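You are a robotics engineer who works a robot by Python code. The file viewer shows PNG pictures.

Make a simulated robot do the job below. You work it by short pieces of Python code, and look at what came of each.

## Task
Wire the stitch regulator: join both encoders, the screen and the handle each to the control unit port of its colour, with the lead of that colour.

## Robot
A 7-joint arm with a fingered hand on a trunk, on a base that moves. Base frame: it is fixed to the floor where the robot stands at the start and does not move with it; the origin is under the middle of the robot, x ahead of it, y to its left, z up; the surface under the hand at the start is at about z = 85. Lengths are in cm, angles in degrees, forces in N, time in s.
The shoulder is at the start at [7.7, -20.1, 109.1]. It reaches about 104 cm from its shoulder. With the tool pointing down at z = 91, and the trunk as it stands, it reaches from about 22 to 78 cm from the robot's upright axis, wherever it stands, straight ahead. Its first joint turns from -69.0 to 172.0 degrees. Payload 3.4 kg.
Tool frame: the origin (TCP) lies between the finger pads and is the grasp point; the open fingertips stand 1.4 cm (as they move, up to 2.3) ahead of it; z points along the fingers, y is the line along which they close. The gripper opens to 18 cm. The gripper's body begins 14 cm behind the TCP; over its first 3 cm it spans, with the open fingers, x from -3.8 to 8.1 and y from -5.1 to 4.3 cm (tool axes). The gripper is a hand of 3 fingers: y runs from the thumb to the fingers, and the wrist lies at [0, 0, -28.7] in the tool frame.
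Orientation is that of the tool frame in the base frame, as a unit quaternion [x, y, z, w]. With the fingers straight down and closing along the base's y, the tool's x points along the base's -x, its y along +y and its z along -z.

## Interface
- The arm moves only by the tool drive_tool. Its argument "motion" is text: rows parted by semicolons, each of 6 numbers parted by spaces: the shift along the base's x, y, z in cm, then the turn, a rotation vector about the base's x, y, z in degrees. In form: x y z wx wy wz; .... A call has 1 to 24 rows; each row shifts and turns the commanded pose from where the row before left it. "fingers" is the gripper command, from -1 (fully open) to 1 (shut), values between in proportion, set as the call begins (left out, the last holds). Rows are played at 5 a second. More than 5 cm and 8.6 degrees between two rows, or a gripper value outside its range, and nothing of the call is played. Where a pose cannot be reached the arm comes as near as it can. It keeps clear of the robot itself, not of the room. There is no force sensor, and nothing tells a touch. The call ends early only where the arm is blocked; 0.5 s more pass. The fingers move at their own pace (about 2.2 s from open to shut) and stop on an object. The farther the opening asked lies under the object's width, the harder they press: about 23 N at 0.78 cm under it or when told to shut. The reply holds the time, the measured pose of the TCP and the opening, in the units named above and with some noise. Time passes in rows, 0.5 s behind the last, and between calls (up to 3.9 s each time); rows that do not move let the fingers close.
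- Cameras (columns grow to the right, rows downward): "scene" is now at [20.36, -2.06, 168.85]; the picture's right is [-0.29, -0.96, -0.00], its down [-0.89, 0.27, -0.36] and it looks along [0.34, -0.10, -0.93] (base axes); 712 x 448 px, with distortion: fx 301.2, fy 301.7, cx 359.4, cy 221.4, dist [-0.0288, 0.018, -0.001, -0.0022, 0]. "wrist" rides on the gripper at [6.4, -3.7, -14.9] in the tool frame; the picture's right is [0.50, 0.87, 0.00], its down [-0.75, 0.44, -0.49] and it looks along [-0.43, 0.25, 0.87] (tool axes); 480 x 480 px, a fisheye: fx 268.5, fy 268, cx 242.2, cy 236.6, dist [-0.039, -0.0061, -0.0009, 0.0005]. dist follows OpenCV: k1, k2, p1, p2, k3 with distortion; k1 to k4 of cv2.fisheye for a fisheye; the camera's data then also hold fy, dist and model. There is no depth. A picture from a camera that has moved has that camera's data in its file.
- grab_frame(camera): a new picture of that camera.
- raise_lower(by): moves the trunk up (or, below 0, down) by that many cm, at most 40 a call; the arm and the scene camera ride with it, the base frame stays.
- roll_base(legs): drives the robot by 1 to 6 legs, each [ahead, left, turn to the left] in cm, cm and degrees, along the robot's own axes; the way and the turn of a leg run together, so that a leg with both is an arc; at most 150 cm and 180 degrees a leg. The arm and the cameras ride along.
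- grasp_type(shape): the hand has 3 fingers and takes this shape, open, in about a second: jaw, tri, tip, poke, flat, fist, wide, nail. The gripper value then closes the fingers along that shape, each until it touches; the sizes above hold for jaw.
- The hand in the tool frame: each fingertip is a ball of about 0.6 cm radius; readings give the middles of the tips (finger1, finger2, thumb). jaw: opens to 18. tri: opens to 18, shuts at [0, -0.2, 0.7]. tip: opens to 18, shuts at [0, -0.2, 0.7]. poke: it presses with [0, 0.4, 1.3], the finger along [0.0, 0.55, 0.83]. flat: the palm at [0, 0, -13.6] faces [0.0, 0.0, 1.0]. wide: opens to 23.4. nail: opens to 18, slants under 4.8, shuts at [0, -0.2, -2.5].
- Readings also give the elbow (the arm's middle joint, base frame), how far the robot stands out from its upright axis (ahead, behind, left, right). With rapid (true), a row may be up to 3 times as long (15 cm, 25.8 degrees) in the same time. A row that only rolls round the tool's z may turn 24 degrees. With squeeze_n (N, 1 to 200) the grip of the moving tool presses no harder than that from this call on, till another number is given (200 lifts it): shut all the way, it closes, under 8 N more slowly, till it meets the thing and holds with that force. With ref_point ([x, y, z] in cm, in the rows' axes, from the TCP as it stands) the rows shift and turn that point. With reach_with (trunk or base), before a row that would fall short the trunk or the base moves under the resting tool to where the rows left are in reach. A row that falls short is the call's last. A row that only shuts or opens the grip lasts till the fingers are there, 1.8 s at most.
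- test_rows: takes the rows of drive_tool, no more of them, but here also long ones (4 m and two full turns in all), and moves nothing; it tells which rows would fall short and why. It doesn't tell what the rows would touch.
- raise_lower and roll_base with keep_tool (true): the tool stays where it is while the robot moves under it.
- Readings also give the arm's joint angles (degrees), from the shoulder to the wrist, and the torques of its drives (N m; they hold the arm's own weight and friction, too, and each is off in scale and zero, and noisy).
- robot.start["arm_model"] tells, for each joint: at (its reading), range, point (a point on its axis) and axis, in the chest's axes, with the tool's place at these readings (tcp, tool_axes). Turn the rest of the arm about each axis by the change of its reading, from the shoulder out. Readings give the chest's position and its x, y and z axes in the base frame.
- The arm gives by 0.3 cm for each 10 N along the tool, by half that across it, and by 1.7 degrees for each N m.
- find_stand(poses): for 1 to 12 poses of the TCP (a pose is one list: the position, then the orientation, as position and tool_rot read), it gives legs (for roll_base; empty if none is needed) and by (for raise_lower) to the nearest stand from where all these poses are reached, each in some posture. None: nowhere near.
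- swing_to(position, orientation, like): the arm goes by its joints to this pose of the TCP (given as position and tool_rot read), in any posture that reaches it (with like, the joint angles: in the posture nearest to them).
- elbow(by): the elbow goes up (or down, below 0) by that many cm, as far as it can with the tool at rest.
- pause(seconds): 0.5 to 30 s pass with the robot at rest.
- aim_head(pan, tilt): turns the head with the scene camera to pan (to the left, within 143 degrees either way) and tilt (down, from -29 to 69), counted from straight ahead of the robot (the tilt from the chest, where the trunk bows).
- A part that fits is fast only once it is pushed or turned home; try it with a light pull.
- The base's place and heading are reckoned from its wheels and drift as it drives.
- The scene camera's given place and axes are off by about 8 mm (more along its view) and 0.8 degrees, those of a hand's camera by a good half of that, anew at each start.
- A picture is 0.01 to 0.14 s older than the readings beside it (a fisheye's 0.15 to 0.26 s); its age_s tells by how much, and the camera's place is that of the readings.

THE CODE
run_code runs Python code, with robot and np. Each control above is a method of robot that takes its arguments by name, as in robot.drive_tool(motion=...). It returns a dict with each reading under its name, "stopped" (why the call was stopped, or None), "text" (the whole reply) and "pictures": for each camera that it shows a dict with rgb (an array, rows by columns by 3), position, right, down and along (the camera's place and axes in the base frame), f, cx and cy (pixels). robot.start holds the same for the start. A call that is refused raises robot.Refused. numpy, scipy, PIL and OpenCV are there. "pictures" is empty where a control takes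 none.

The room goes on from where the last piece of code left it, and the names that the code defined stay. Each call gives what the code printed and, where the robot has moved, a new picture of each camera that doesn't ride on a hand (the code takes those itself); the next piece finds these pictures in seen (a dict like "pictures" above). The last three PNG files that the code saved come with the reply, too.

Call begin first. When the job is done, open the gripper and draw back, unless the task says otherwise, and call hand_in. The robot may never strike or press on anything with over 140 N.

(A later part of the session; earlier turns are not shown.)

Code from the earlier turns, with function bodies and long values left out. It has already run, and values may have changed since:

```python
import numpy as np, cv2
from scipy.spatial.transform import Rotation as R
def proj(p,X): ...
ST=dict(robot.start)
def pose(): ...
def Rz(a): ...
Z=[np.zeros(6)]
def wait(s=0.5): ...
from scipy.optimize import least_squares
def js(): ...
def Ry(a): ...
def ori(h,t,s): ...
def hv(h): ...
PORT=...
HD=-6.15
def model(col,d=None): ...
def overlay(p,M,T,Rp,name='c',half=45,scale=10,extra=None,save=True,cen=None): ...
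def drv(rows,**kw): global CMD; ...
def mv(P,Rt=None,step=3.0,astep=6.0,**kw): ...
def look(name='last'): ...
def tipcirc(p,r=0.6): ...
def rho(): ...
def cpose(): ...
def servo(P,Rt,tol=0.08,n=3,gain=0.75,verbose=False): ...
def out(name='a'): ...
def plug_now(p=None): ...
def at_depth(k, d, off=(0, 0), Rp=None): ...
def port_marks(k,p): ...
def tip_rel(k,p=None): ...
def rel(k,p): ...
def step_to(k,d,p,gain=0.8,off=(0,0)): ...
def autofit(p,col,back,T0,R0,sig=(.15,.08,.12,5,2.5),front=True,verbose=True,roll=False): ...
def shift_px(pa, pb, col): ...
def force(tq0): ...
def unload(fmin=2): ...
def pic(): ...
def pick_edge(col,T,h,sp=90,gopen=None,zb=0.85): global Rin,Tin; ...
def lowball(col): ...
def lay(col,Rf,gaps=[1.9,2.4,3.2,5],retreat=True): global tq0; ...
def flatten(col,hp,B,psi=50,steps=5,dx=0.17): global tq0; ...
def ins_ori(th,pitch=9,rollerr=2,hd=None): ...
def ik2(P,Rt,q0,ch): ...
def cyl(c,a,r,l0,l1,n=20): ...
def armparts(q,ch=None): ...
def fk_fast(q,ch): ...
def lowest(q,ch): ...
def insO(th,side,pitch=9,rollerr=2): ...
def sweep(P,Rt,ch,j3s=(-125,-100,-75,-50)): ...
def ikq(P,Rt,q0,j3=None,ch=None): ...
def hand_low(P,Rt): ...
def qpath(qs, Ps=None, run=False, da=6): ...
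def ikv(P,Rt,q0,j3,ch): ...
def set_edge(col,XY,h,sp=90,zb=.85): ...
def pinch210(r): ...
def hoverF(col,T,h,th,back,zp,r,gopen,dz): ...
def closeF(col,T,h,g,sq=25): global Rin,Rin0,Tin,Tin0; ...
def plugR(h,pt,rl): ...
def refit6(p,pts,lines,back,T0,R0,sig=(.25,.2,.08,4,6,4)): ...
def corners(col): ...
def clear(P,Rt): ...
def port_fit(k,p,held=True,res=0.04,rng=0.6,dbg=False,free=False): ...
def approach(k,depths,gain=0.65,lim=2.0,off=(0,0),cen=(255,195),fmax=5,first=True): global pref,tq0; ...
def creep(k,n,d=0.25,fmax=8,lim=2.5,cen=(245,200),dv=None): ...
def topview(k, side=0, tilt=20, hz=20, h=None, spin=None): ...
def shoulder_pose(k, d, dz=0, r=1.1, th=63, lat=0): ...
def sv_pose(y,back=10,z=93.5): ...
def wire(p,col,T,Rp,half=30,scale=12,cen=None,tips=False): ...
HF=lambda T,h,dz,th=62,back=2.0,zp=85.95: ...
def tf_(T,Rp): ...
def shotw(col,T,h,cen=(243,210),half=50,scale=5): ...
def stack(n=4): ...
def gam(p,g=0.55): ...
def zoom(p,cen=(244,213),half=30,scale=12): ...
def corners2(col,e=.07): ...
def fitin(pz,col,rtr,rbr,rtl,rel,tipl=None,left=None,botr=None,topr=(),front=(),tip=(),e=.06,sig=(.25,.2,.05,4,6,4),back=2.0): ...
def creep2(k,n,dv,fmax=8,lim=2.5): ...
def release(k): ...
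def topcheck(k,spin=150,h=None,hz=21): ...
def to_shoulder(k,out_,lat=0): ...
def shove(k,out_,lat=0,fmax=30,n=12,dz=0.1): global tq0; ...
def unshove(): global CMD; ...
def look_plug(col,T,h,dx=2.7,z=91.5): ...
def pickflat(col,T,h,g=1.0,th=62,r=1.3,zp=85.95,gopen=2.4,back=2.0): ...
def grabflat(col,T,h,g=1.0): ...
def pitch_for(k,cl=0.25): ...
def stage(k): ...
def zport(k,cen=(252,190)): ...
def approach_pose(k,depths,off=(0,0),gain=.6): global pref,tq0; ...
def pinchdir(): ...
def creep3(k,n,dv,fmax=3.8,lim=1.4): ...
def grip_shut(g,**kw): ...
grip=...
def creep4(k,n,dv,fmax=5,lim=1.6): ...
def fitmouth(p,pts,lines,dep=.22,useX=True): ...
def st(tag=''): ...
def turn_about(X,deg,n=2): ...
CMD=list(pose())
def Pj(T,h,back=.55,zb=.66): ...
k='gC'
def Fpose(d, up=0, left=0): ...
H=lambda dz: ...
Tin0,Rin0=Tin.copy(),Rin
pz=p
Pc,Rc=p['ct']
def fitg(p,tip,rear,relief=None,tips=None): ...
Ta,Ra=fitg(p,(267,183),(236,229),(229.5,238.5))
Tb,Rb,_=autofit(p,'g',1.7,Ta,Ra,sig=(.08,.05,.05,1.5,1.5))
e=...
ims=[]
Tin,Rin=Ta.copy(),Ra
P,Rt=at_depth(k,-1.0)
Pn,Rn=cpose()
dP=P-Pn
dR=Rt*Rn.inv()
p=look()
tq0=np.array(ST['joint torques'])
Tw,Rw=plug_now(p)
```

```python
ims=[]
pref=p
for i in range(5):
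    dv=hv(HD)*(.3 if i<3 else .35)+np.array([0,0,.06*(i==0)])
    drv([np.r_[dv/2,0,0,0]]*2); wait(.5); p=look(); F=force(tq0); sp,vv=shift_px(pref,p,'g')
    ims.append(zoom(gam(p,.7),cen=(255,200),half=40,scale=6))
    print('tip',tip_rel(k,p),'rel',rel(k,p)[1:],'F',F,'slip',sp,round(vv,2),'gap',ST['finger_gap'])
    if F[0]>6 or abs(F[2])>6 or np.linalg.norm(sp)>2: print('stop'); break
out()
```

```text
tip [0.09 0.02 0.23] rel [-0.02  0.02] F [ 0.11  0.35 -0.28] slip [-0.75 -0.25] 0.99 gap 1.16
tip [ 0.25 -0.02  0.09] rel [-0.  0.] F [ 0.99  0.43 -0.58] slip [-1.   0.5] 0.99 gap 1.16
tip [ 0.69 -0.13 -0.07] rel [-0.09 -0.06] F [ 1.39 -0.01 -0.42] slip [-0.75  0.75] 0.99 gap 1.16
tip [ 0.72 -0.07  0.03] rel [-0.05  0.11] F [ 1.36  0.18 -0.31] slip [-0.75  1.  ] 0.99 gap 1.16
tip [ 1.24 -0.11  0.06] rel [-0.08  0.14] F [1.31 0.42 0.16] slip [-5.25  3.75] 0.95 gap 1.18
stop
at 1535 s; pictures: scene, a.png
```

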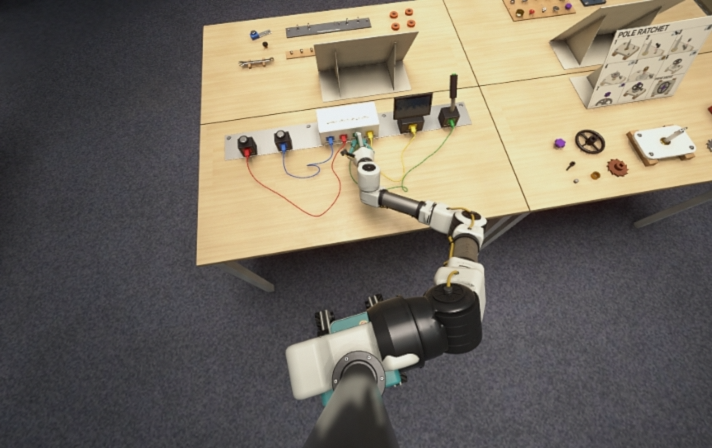

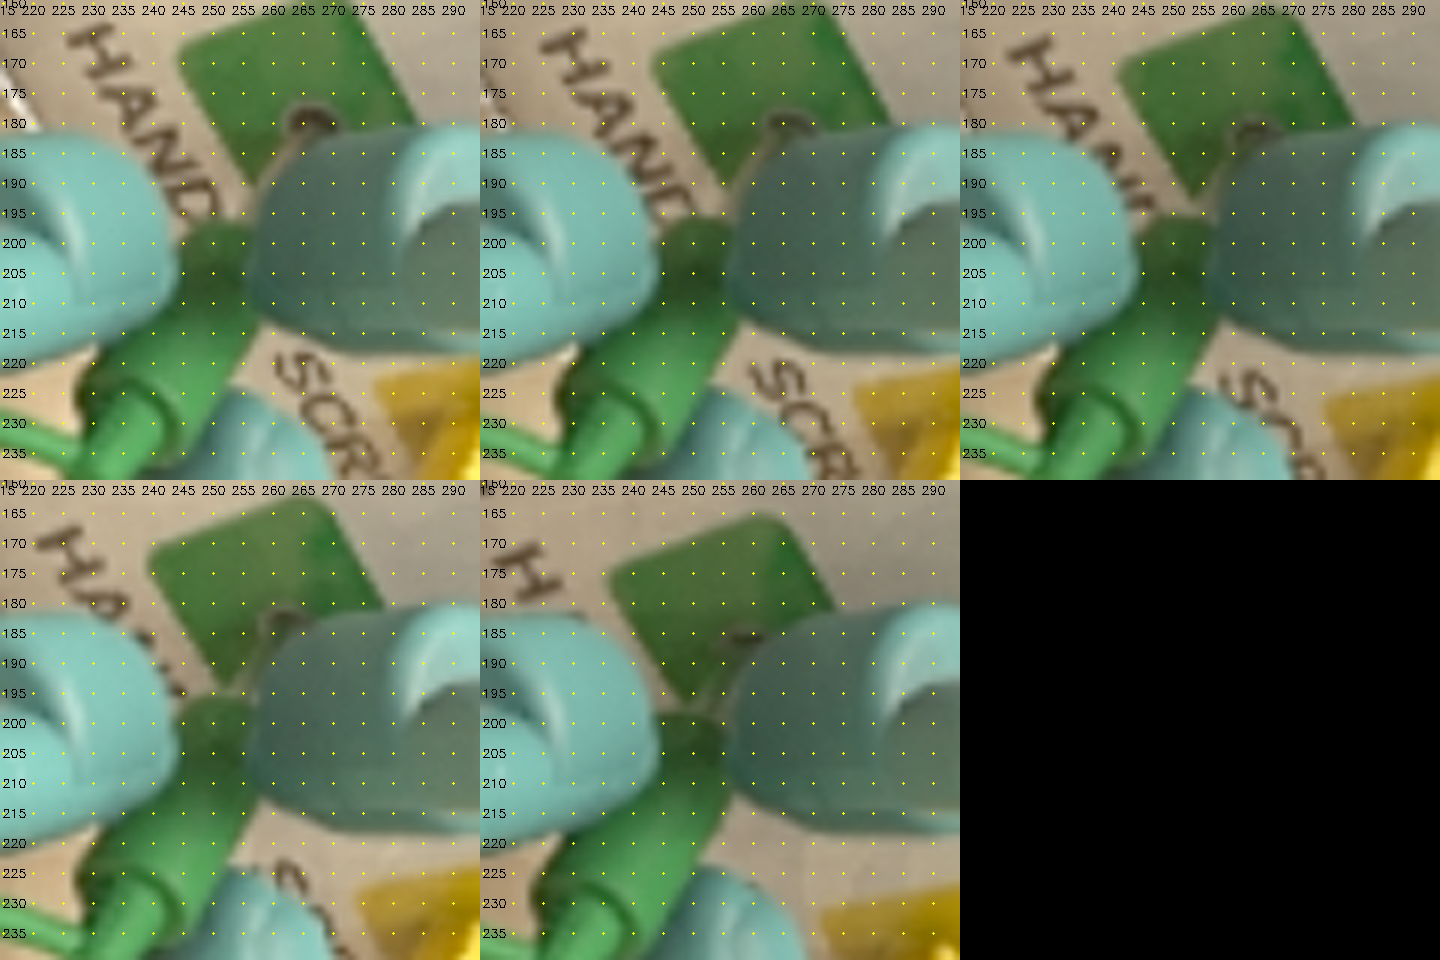

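```python
ims=[]
print(p['tips'],ST['finger_gap'],rho())
ims.append(zoom(gam(p,.6),cen=(240,218),half=30,scale=12))
ims.append(zoom(gam(p,.6),cen=(258,188),half=20,scale=18))
out()
```

```text
[[ 0.85  0.48  0.75]
 [-1.21  0.82  0.65]
 [ 0.04 -1.25  0.78]] 1.18 (array([0.98, 1.46, 1.25]), array([0.75, 0.65, 0.78]))
at 1535 s; pictures: a.png
```

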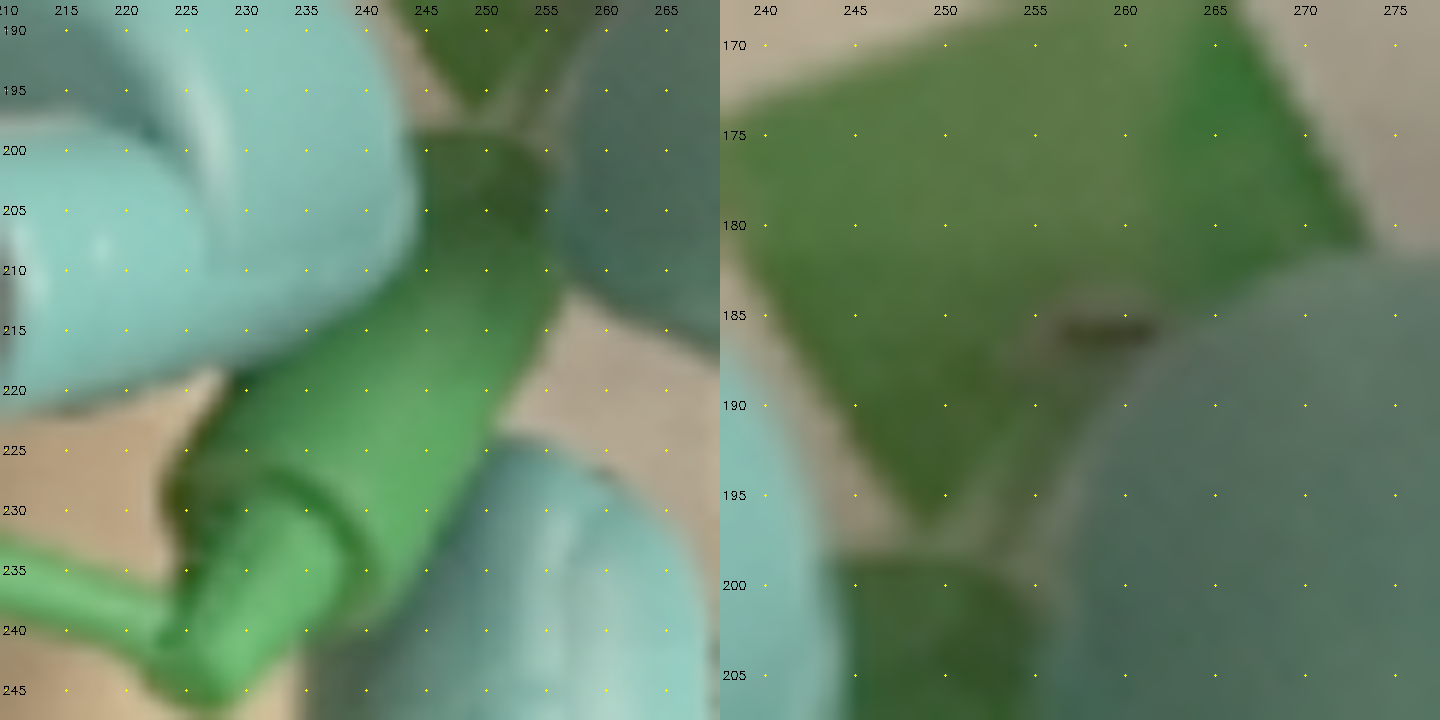

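```python
ims=[]
def fith(p,rear,relief,ftop=None,tips=None):
    P,Rc=p['ct']; X=port_fit(k,p)[0]; tips=p['tips'] if tips is None else tips
    def un(x): # depth, pitch down, yaw, mouth offset left/up
        Rw=Rz(HD+x[2])*Ry(x[1]); return X+hv(HD+90)*x[3]+np.array([0,0,x[4]])-Rw.apply([2.95-x[0],0,0]),Rw
    def f(x):
        Tw,Rw=un(x); W=lambda m: proj(p,Tw+Rw.apply(m))
        r=[(W([-2.8,0,0])[0]-rear)/.7,(W([-3.7,0,0])[0]-relief)/1.5]
        if ftop is not None:
            a=np.linspace(0,6.283,60); r.append([(W(np.c_[0*a,.675*np.cos(a),.675*np.sin(a)])[:,1].min()-ftop)/.5])
        q=Rw.inv().apply(P+Rc.apply(tips)-Tw); d=np.hypot(q[:,1],q[:,2]); r.append([(d[1]-d[2])/.12,x[3]/.05,x[4]/.07,x[1]/6,x[2]/6])
        return np.concatenate(r)
    s=least_squares(f,[1,0,0,0,0]); Tw,Rw=un(s.x); print('depth,pitchdown,yaw,off',s.x,'+-',np.sqrt(np.diag(np.linalg.inv(s.jac.T@s.jac))),'res',s.fun); print(' tips in plug',Rw.inv().apply(P+Rc.apply(tips)-Tw))
    ims.append(overlay(dict(p,rgb=gam(p,.7)['rgb']),model('g'),Tw,Rw,half=45,scale=8,extra=port_marks(k,p)+tipcirc(p),save=False,cen=(250,205)))
    return Tw,Rw,s.x
tm=np.array([[.72,.40,.63],[-1.14,.81,.68],[0,-1.22,.70]])
Tw,Rw,x=fith(p,(231.8,233),(226,242),198.3,tips=tm); out()
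```

```text
depth,pitchdown,yaw,off [ 0.82  0.9   0.55 -0.02 -0.01] +- [0.11 1.57 1.03 0.04 0.07] res [ 0.2   0.27 -0.36  0.8  -0.6   0.41 -0.48 -0.17  0.15  0.09]
 tips in plug [[-0.82  0.08  1.37]
 [-1.47 -1.19  0.1 ]
 [-1.41  1.14  0.07]]
at 1535 s; pictures: a.png
```

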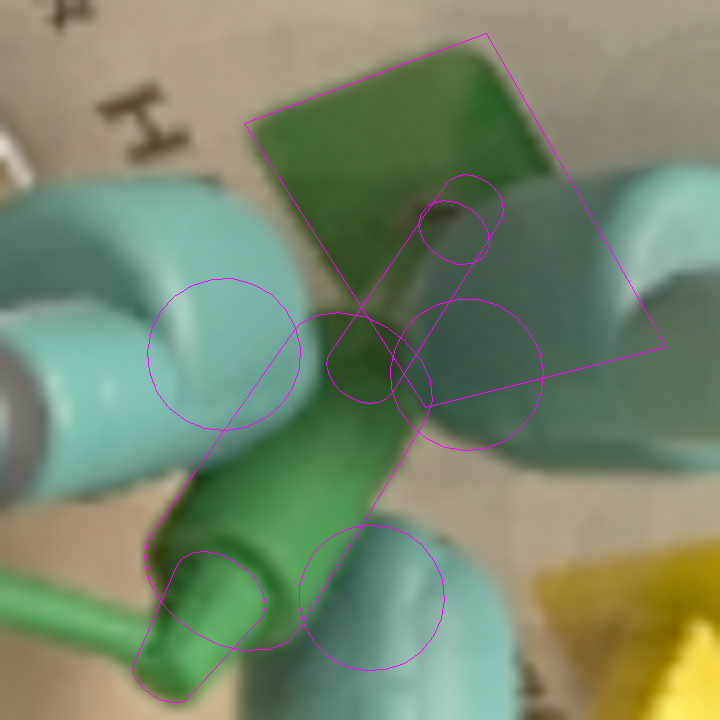

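```python
ims=[]
Pc,Rc=p['ct']; Tin=Rc.inv().apply(Tw-Pc); Rin=Rc.inv()*Rw; pref=p
print(grip(0.8,squeeze_n=18)); p=look(); print(shift_px(pref,p,'g'),force(tq0)); ims.append(zoom(gam(p,.7),cen=(250,208),half=40,scale=6)); pref=p
for i in range(5):
    dv=hv(HD)*.36
    drv([np.r_[dv/2,0,0,0]]*2); wait(.5); p=look(); F=force(tq0); sp,vv=shift_px(pref,p,'g')
    ims.append(zoom(gam(p,.7),cen=(250,208),half=40,scale=6))
    print('tip',tip_rel(k,p),'rel',rel(k,p)[1:],'F',F,'slip',sp,round(vv,2),'gap',ST['finger_gap'])
    if F[0]>20 or abs(F[2])>8 or np.linalg.norm(sp)>3: print('stop'); break
out()
```

```text
(0.88, [[0.44, 0.26, 0.58], [-0.89, 0.77, 0.68], [0.02, -0.98, 0.63]])
(array([1.25, 0.75]), 0.9933353662490845) [ 2.76  0.26 -0.54]
tip [1.16 0.04 0.04] rel [0.01 0.01] F [ 4.45  0.01 -3.71] slip [-5.5   2.75] 0.93 gap 1.02
stop
at 1537 s; pictures: scene, a.png
```

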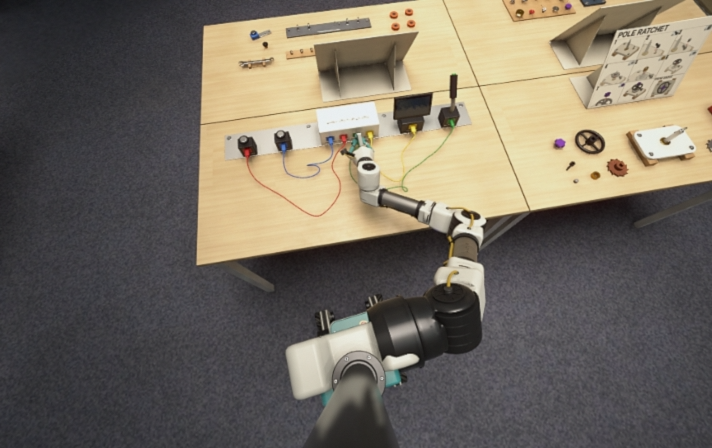

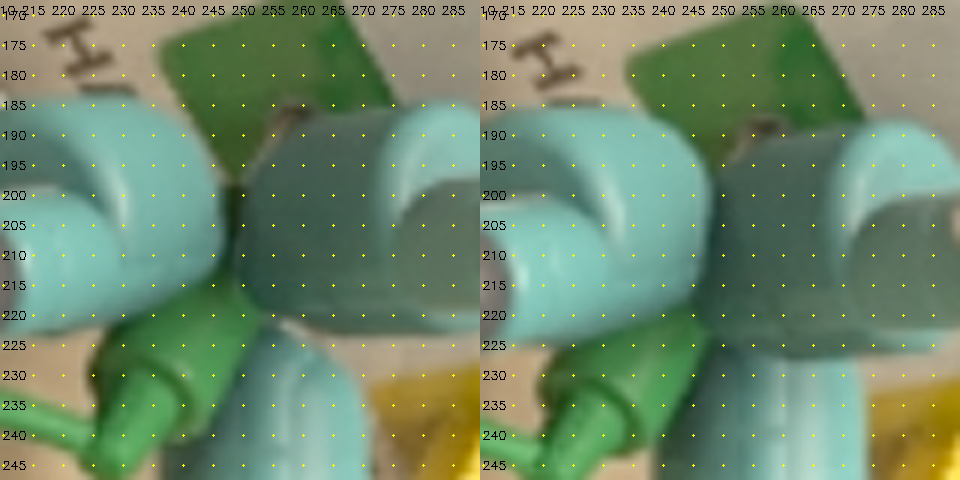

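```python
ims=[]
print(p['tips'],ST['finger_gap'],rho(),CMD[0]-p['ct'][0])
ims.append(zoom(gam(p,.6),cen=(236,222),half=30,scale=12))
ims.append(zoom(gam(p,.6),cen=(256,190),half=20,scale=18))
out()
```

```text
[[ 0.25  0.12  0.4 ]
 [-0.61  0.72  0.56]
 [-0.02 -0.86  0.59]] 1.02 (array([0.28, 0.94, 0.86]), array([0.4 , 0.56, 0.59])) [ 0.1  -1.01 -0.16]
at 1537 s; pictures: a.png
```

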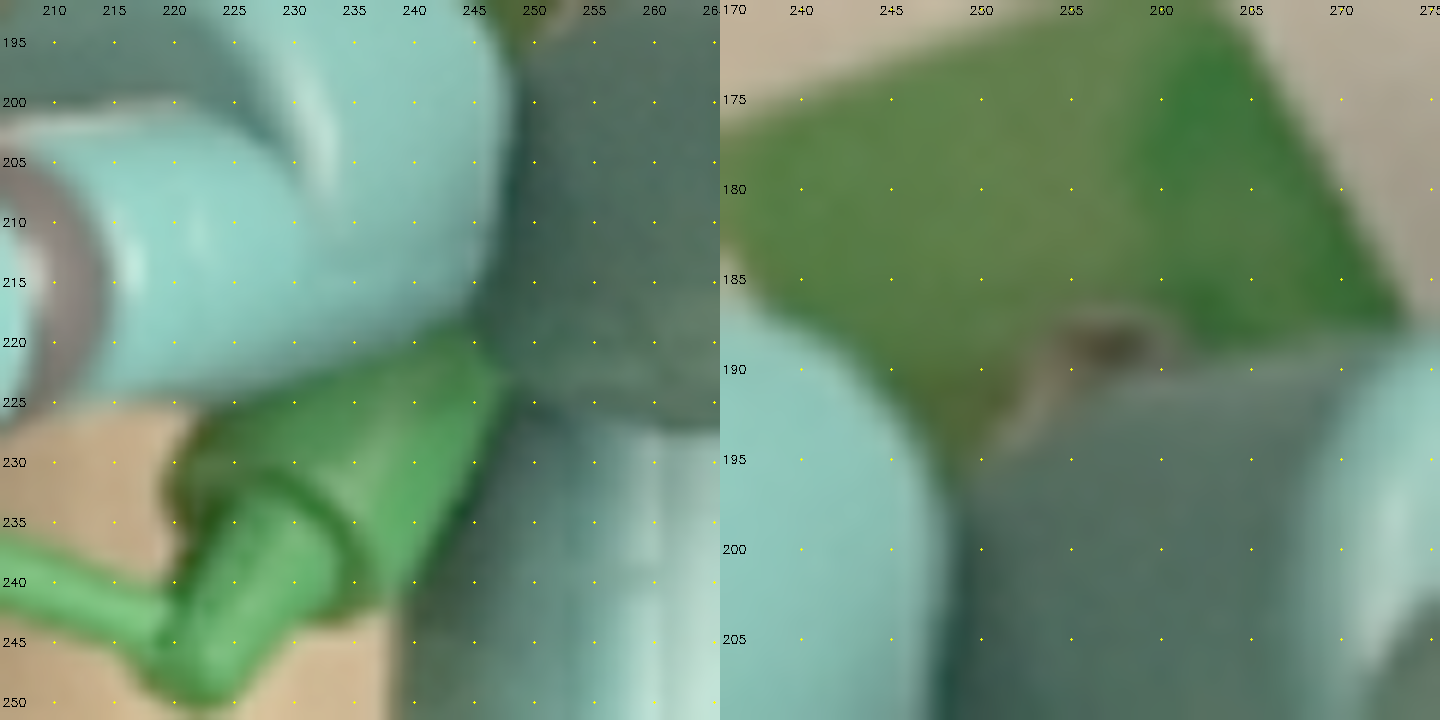

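```python
ims=[]
Tw,Rw,x=fith(p,(227.7,236.3),(221.7,245.3)); print(force(tq0)); out()
```

```text
depth,pitchdown,yaw,off [ 1.08 -3.55  1.78 -0.01 -0.01] +- [0.18 2.8  1.74 0.05 0.07] res [ 0.41 -0.26 -0.53  0.74  0.5  -0.16 -0.12 -0.59  0.3 ]
 tips in plug [[-1.12  0.18  1.25]
 [-1.26 -0.77  0.79]
 [-1.31  0.9   0.53]]
[ 4.45  0.01 -3.71]
at 1537 s; pictures: a.png
```

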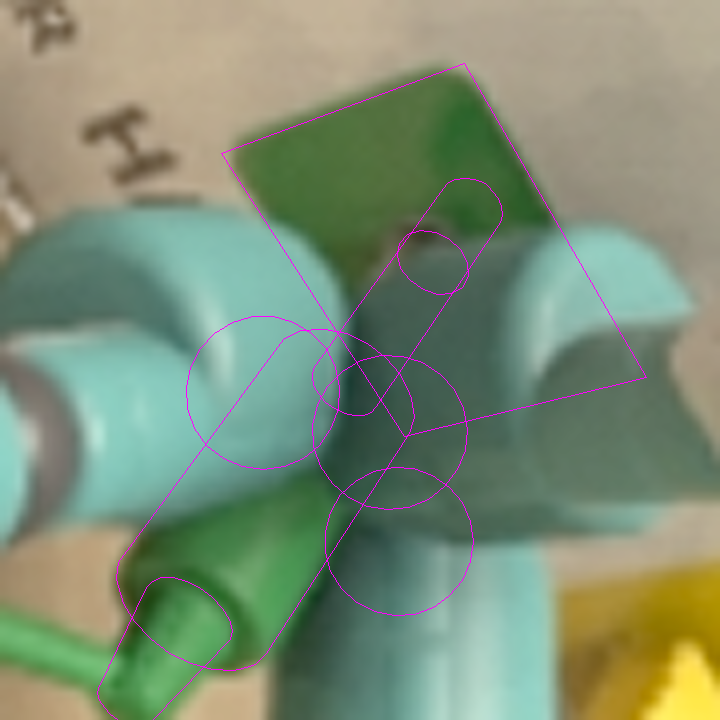

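```python
ims=[]
print(grip(2.4,squeeze_n=200)); wait(.5); p=look(); print(force(tq0))
ims.append(zoom(gam(p,.6),cen=(236,222),half=30,scale=12))
ims.append(zoom(gam(p,.6),cen=(254,194),half=20,scale=18))
out()
```

```text
(2.35, [[1.47, 0.94, 0.73], [-1.63, 0.94, 0.7], [0.02, -1.87, 0.85]])
[ 1.52  0.99 -0.7 ]
at 1538 s; pictures: scene, a.png
```

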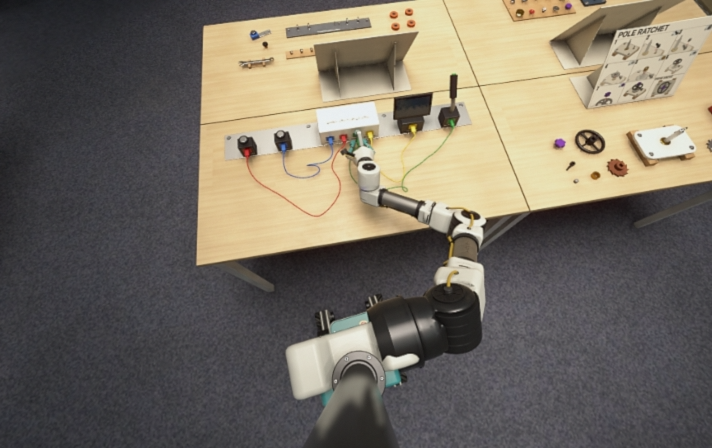

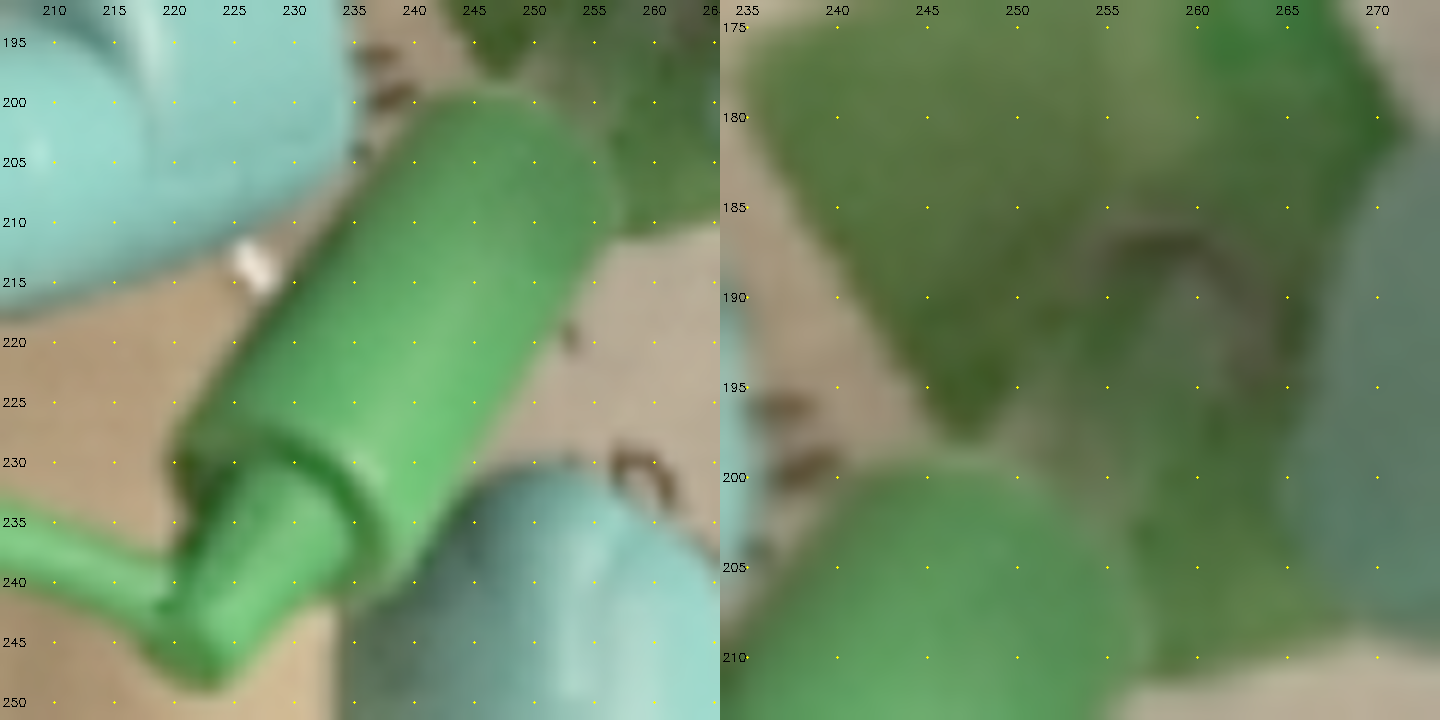

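```python
ims=[]
Tw,Rw,x=fith(p,(228.5,234.7),(221.7,244),199.0)
Pc,Rc=p['ct']; Ta,Ra,_=autofit(p,'g',1.4,Rc.inv().apply(Tw-Pc),Rc.inv()*Rw,sig=(.1,.05,.05,1.5,1.5))
Rt=ori(HD,62,210)
pin=Tw+Rw.apply([-2.25,0,0])+np.array([0,0,-.42])
Pg=pin-Rt.apply(pinch210(1.26)); print(Pg-Pc,np.degrees((Rt*Rc.inv()).as_rotvec()))
print('open tips in plug',Rw.inv().apply(Pg+Rt.apply(p['tips'])-Tw))
ims=ims[:1]; out()
```

```text
depth,pitchdown,yaw,off [ 0.99 -1.62  0.39 -0.02 -0.01] +- [0.1  1.67 1.06 0.04 0.07] res [ 0.13  0.11 -0.18  0.67 -0.38  0.39 -0.37 -0.16 -0.27  0.07]
 tips in plug [[ 0.06 -0.13  2.04]
 [-1.36 -1.65 -0.25]
 [-1.28  1.62 -0.19]]
 autofit dx,dy,dz,pitchdown,yaw,roll [ 0.06 -0.    0.03 -1.13  0.54 -0.  ] present 1.0
[-1.08  0.13 -0.47] [-0.08 -0.9   0.81]
open tips in plug [[-1.06 -0.09  1.63]
 [-2.43 -1.63 -0.69]
 [-2.39  1.64 -0.63]]
at 1538 s; pictures: a.png
```

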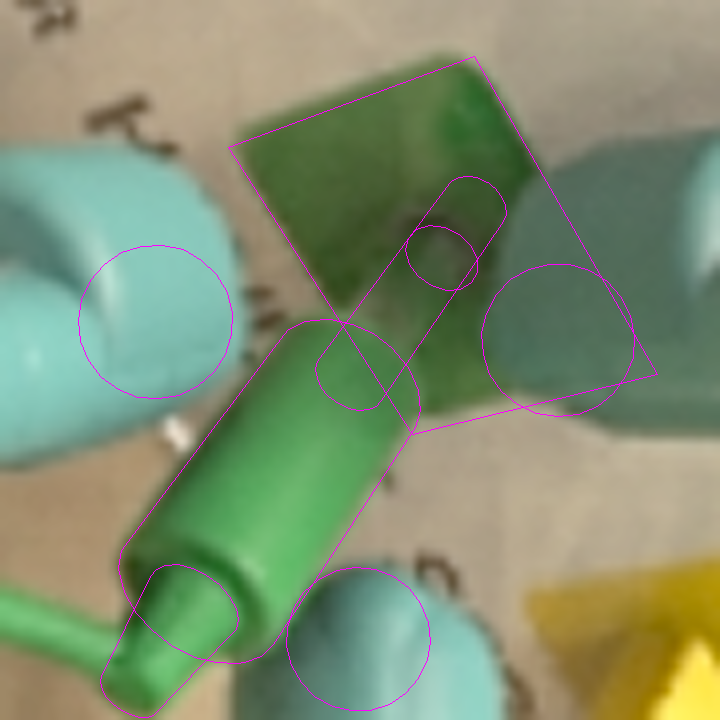

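```python
ims=[]
Rt=Rc; Pg=pin-Rt.apply(pinch210(1.26))+np.array([0,0,.04])
print(servo(Pg,Rt,n=2)); wait(.5); p=look(); tq0=np.array(ST['joint torques'])
print('tips in plug',Rw.inv().apply(p['ct'][0]+p['ct'][1].apply(p['tips'])-Tw))
ims.append(overlay(dict(p,rgb=gam(p,.7)['rgb']),model('g'),Tw,Rw,half=40,scale=6,extra=port_marks(k,p)+tipcirc(p),save=False,cen=(250,205)))
print(drv(Z,fingers=1,squeeze_n=4)['finger_gap']); wait(.5); drv(Z,squeeze_n=20); wait(.5); p=look()
print('tips in plug',Rw.inv().apply(p['ct'][0]+p['ct'][1].apply(p['tips'])-Tw),ST['finger_gap'],force(tq0))
ims.append(overlay(dict(p,rgb=gam(p,.7)['rgb']),model('g'),Tw,Rw,half=40,scale=6,extra=port_marks(k,p)+tipcirc(p),save=False,cen=(250,205)))
out()
```

```text
(array([-0.09, -0.02, -0.06]), array([0.13, 0.03, 0.  ]))
tips in plug [[-0.96 -0.08  1.69]
 [-2.38 -1.61 -0.6 ]
 [-2.3   1.66 -0.55]]
0.96
tips in plug [[-1.43 -0.21  1.08]
 [-2.1  -1.27 -0.24]
 [-2.16  0.7  -0.21]] 0.99 [ 0.48 -0.26 -3.56]
at 1543 s; pictures: scene, a.png
```

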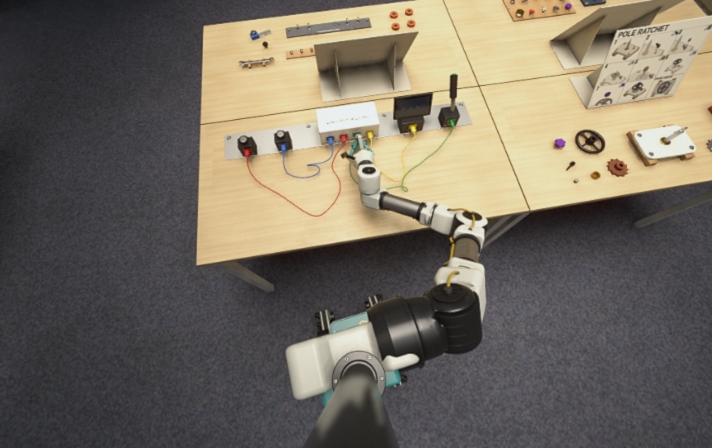

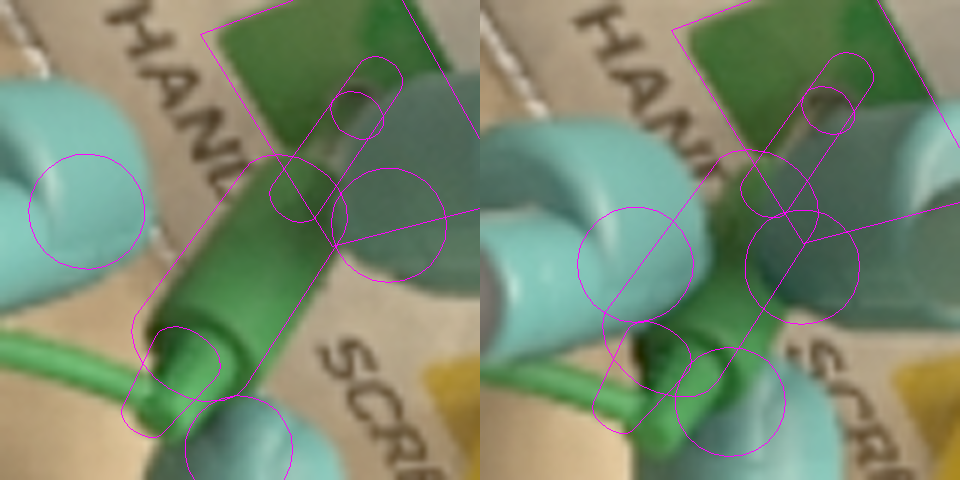

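```python
ims=[]
ims.append(zoom(gam(p,.6),cen=(246,214),half=30,scale=12))
ims.append(zoom(gam(p,.6),cen=(262,186),half=20,scale=18))
print(port_fit(k,p), p['ct'][0]-Pg, p['tips'])
out()
```

```text
(array([ 71.94, -14.48,  89.54]), np.float64(-0.033448234966670015), np.float64(0.5214408233276158)) [ 0.13 -0.12  0.05] [[ 0.76  0.55  0.59]
 [-1.04  0.74  0.69]
 [-0.08 -0.97  0.59]]
at 1543 s; pictures: a.png
```

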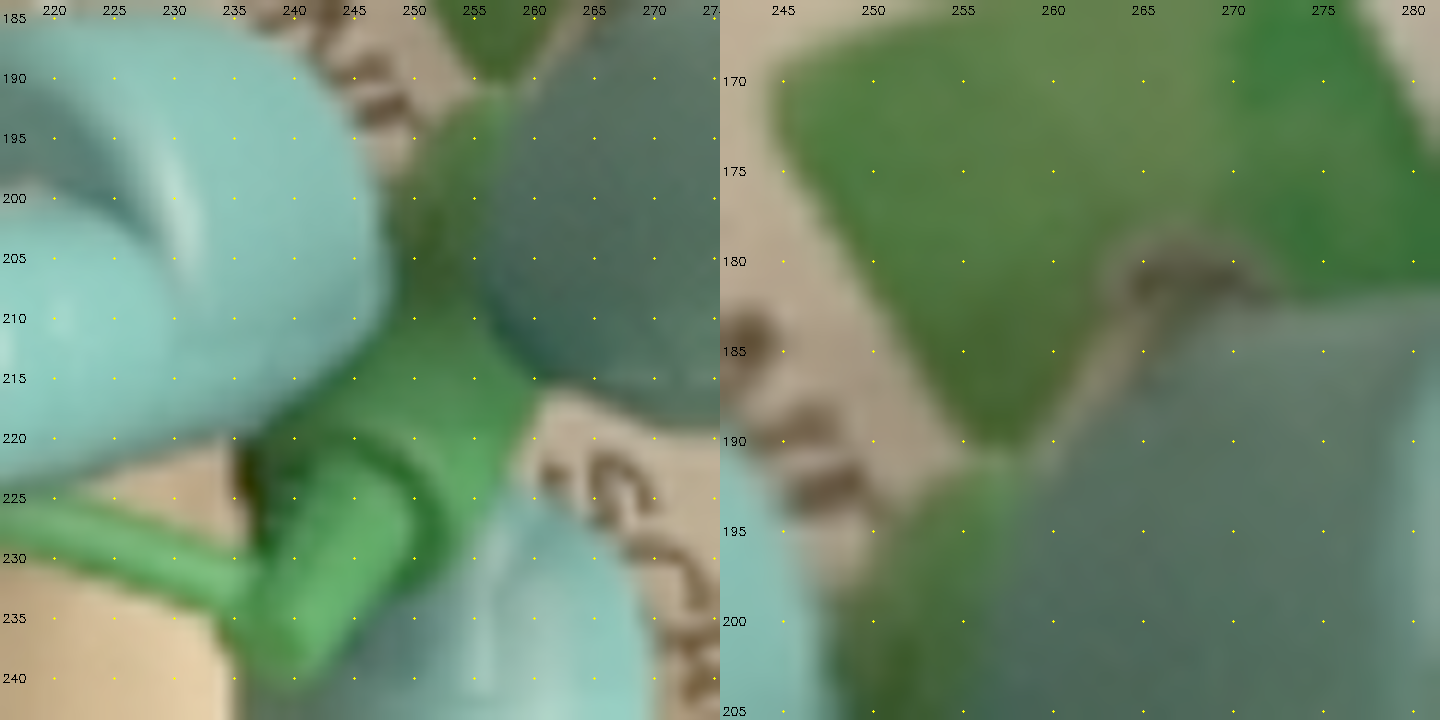

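```python
ims=[]
Tw,Rw,x=fith(p,(243.8,225.7),(238.5,236),191.0); out()
```

```text
depth,pitchdown,yaw,off [ 1.02  0.02  2.04 -0.   -0.  ] +- [0.1  1.42 0.94 0.05 0.07] res [ 0.18  0.15 -0.31 -0.16 -0.05  0.08 -0.04 -0.04  0.    0.34]
 tips in plug [[-1.49  0.05  0.95]
 [-2.16 -0.98 -0.38]
 [-2.16  0.98 -0.36]]
at 1543 s; pictures: a.png
```

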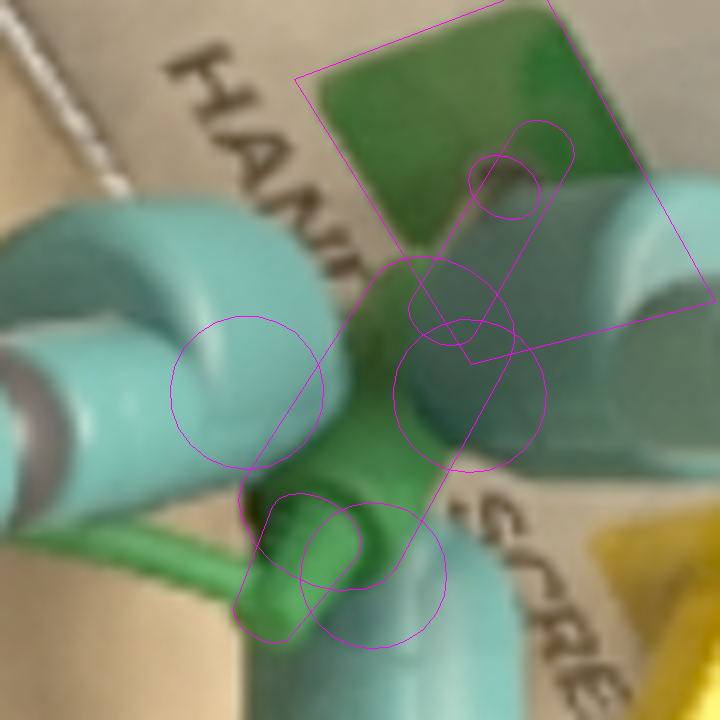

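```python
ims=[]
Pc,Rc=p['ct']; Tin=Rc.inv().apply(Tw-Pc); Rin=Rc.inv()*Rw; pref=p
drv(Z,squeeze_n=30); 
for i in range(6):
    dv=hv(HD)*.3+hv(HD+90)*.06*(i<2)
    drv([np.r_[dv/2,0,0,0]]*2); wait(.5); p=look(); F=force(tq0); sp,vv=shift_px(pref,p,'g')
    ims.append(zoom(gam(p,.7),cen=(252,205),half=40,scale=6))
    print('tip',tip_rel(k,p),'F',F,'slip',sp,round(vv,2),'gap',ST['finger_gap'])
    if F[0]>22 or abs(F[2])>9 or np.linalg.norm(sp)>4: print('stop'); break
out()
```

```text
tip [0.94 0.03 0.21] F [ 4.53 -0.02 -3.4 ] slip [-0.25  1.5 ] 0.99 gap 1.04
tip [1.11 0.17 0.06] F [ 6.03  0.46 -3.44] slip [-0.75  1.75] 0.99 gap 1.04
tip [1.42 0.12 0.1 ] F [ 3.81  0.21 -2.94] slip [-0.75  1.75] 0.99 gap 1.04
tip [1.67 0.2  0.08] F [ 7.64  0.17 -4.53] slip [-1.25  1.75] 0.99 gap 1.05
tip [1.92 0.23 0.19] F [11.15 -0.49 -4.61] slip [-2.25  2.  ] 0.99 gap 1.08
tip [1.97 0.1  0.14] F [14.16 -0.75 -3.93] slip [-2.5   2.25] 0.99 gap 1.09
at 1551 s; pictures: scene, a.png
```

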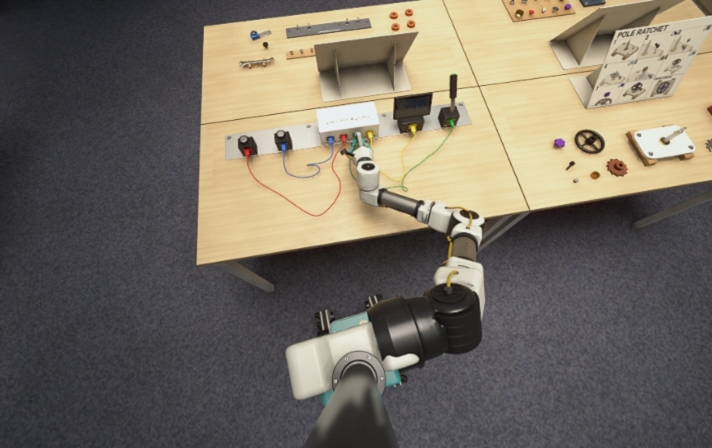

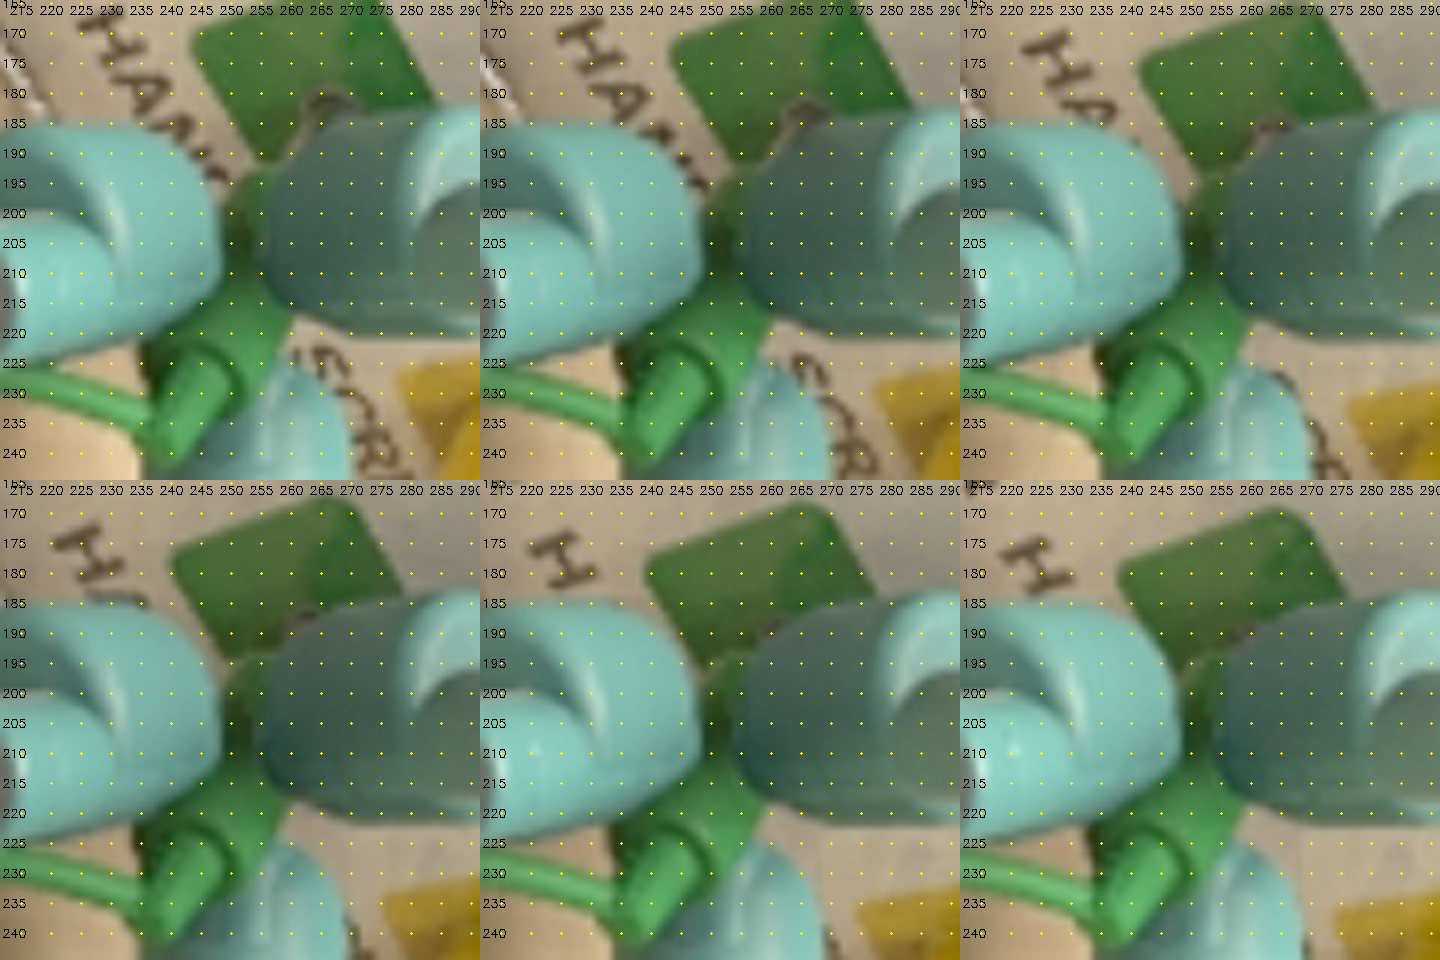

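```python
ims=[]
for i in range(9):
    dv=hv(HD)*.28+np.array([0,0,.03*(F[2]<-3.5)])
    drv([np.r_[dv/2,0,0,0]]*2); wait(.5); p=look(); F=force(tq0); sp,vv=shift_px(pref,p,'g')
    ims.append(zoom(gam(p,.7),cen=(252,205),half=40,scale=5))
    print('tip',tip_rel(k,p),'F',F,'slip',sp,round(vv,2),'gap',ST['finger_gap'])
    if F[0]>24 or abs(F[2])>10 or np.linalg.norm(sp)>7.5: print('stop'); break
out()
```

```text
tip [2.35 0.29 0.3 ] F [12.2  -1.35 -3.66] slip [-2.  2.] 0.99 gap 1.09
tip [2.7  0.2  0.14] F [12.39 -0.38 -5.02] slip [-2.    2.25] 0.99 gap 1.08
tip [2.93 0.22 0.22] F [13.23 -0.04 -4.54] slip [-2.  2.] 0.99 gap 1.08
tip [3.02 0.12 0.13] F [19.3   1.45 -6.39] slip [-2.25  2.5 ] 0.99 gap 1.09
drv: off [ 1.06 -1.26 -0.07] 8, 10.21, 0.74, -0.66, 0.54, -0.14]
elbow: [15.95, -31.33, 109.19]
joints allow a turn about the tool's z of: [120.0, -360.0]
trunk travel left (down, up): [-43.8, 10.4]
robot x, y, heading: [-9.11, 8.12, -0.1]
stands out: [80.6, 28.6, 26.5, 48.6]
chest position: [-9.25, 7.76, 133.08]
chest axes: [[1.0, 0.0024, -0.0053], [-0.0024, 1.0, 0.0033], [0.0053, -0.0033, 1.0]]
head pan, tilt: [-16.6, 68.8]
tip [3.26 0.33 0.29] F [21.41  1.52 -6.39] slip [-4.75  4.25] 0.98 gap 1.22
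tip [3.59 0.28 0.6 ] F [ 15.1   0.8 -11.6] slip [-10.    9.5] 0.97 gap 1.2
stop
at 1558 s; pictures: scene, a.png
```

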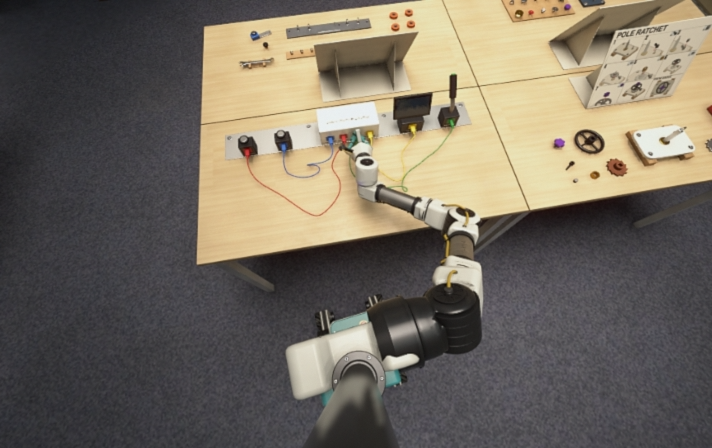

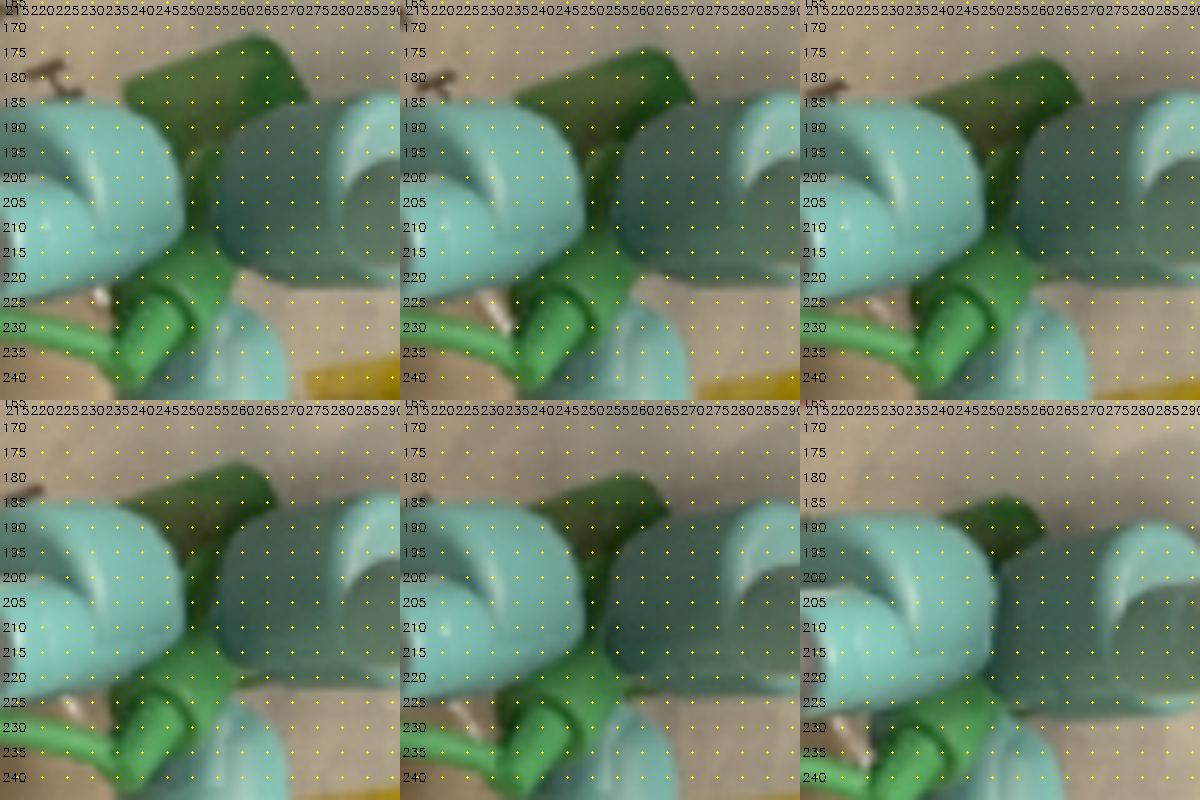

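```python
ims=[]
drv([np.r_[-hv(HD)*.45+np.array([0,0,.15]),0,0,0]]); wait(.5); print(force(tq0))
print(grip(2.6,squeeze_n=200)); wait(.5); CMD=list(pose()); print(force(tq0)); p=look(); ims.append(zoom(gam(p,.7),cen=(246,210),half=40,scale=6))
mv(CMD[0]-hv(HD)*1.0+np.array([0,0,1.2]),step=.6); wait(.5); p=look(); ims.append(zoom(gam(p,.7),cen=(246,210),half=40,scale=6))
mv(CMD[0]+np.array([-1.5,0,3.5]),step=1.5); wait(.5); p=look(); ims.append(p['rgb'].copy()); js(); out()
```

```text
[ 4.17  0.32 -6.32]
(2.68, [[1.28, 0.74, 0.53], [-1.73, 0.94, 0.58], [-0.01, -1.94, 0.67]])
[ 9.   -0.87  2.21]
[67.72, -13.58, 94.93] [43.6, 39.9, -70.1, 93.7, -7.5, -57.2, 142.7] [15.22, -34.24, 110.96] [-8.79, 7.69, 133.19]
at 1564 s; pictures: scene, a.png
```

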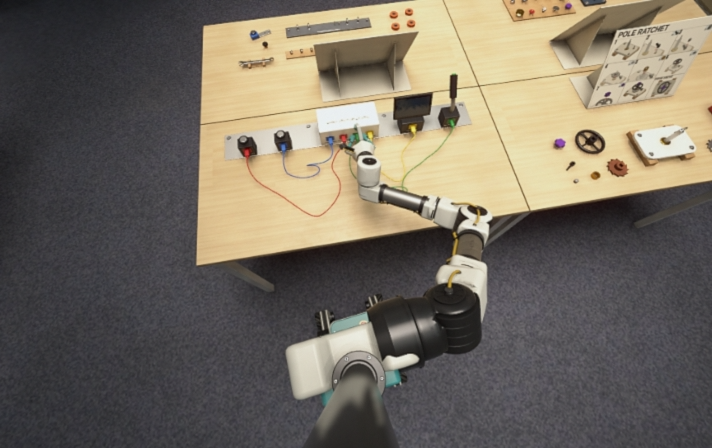

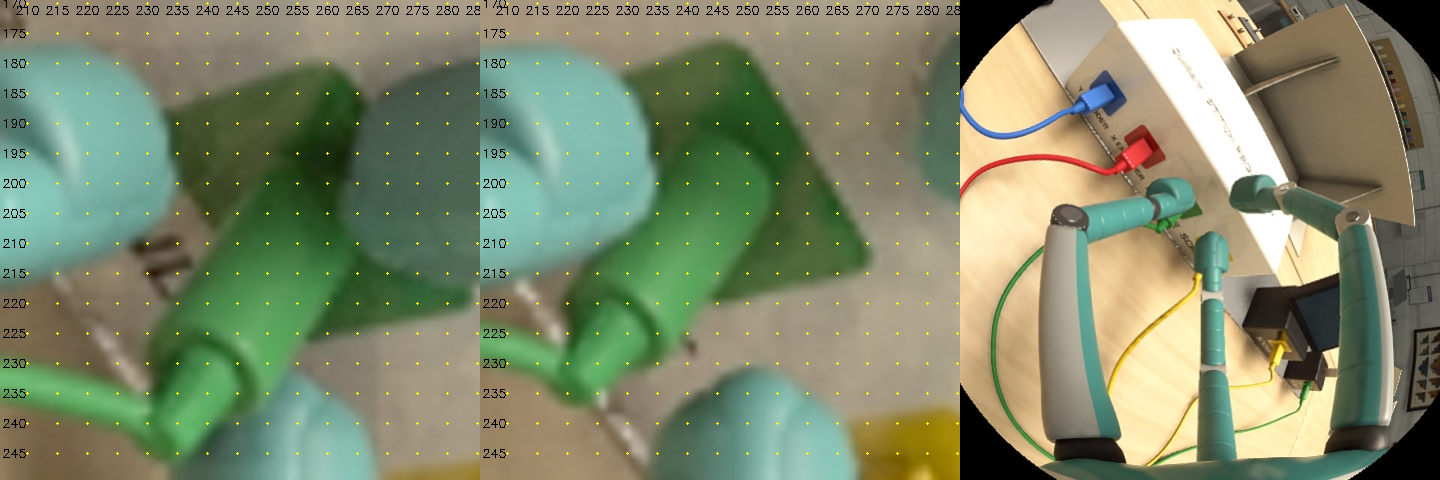

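```python
ims=[]
mv(CMD[0]+np.array([-1.5,0,2]),step=1.5)
p=topcheck('gC'); out()
```

```text
[67.16, -14.73, 94.4] [60.7, 24.9, -51.5, 68.6, 49.9, -88.1, 142.2] [25.11, -25.5, 117.09] [-8.56, 7.87, 133.16]
at 1570 s; pictures: scene, a.png
```

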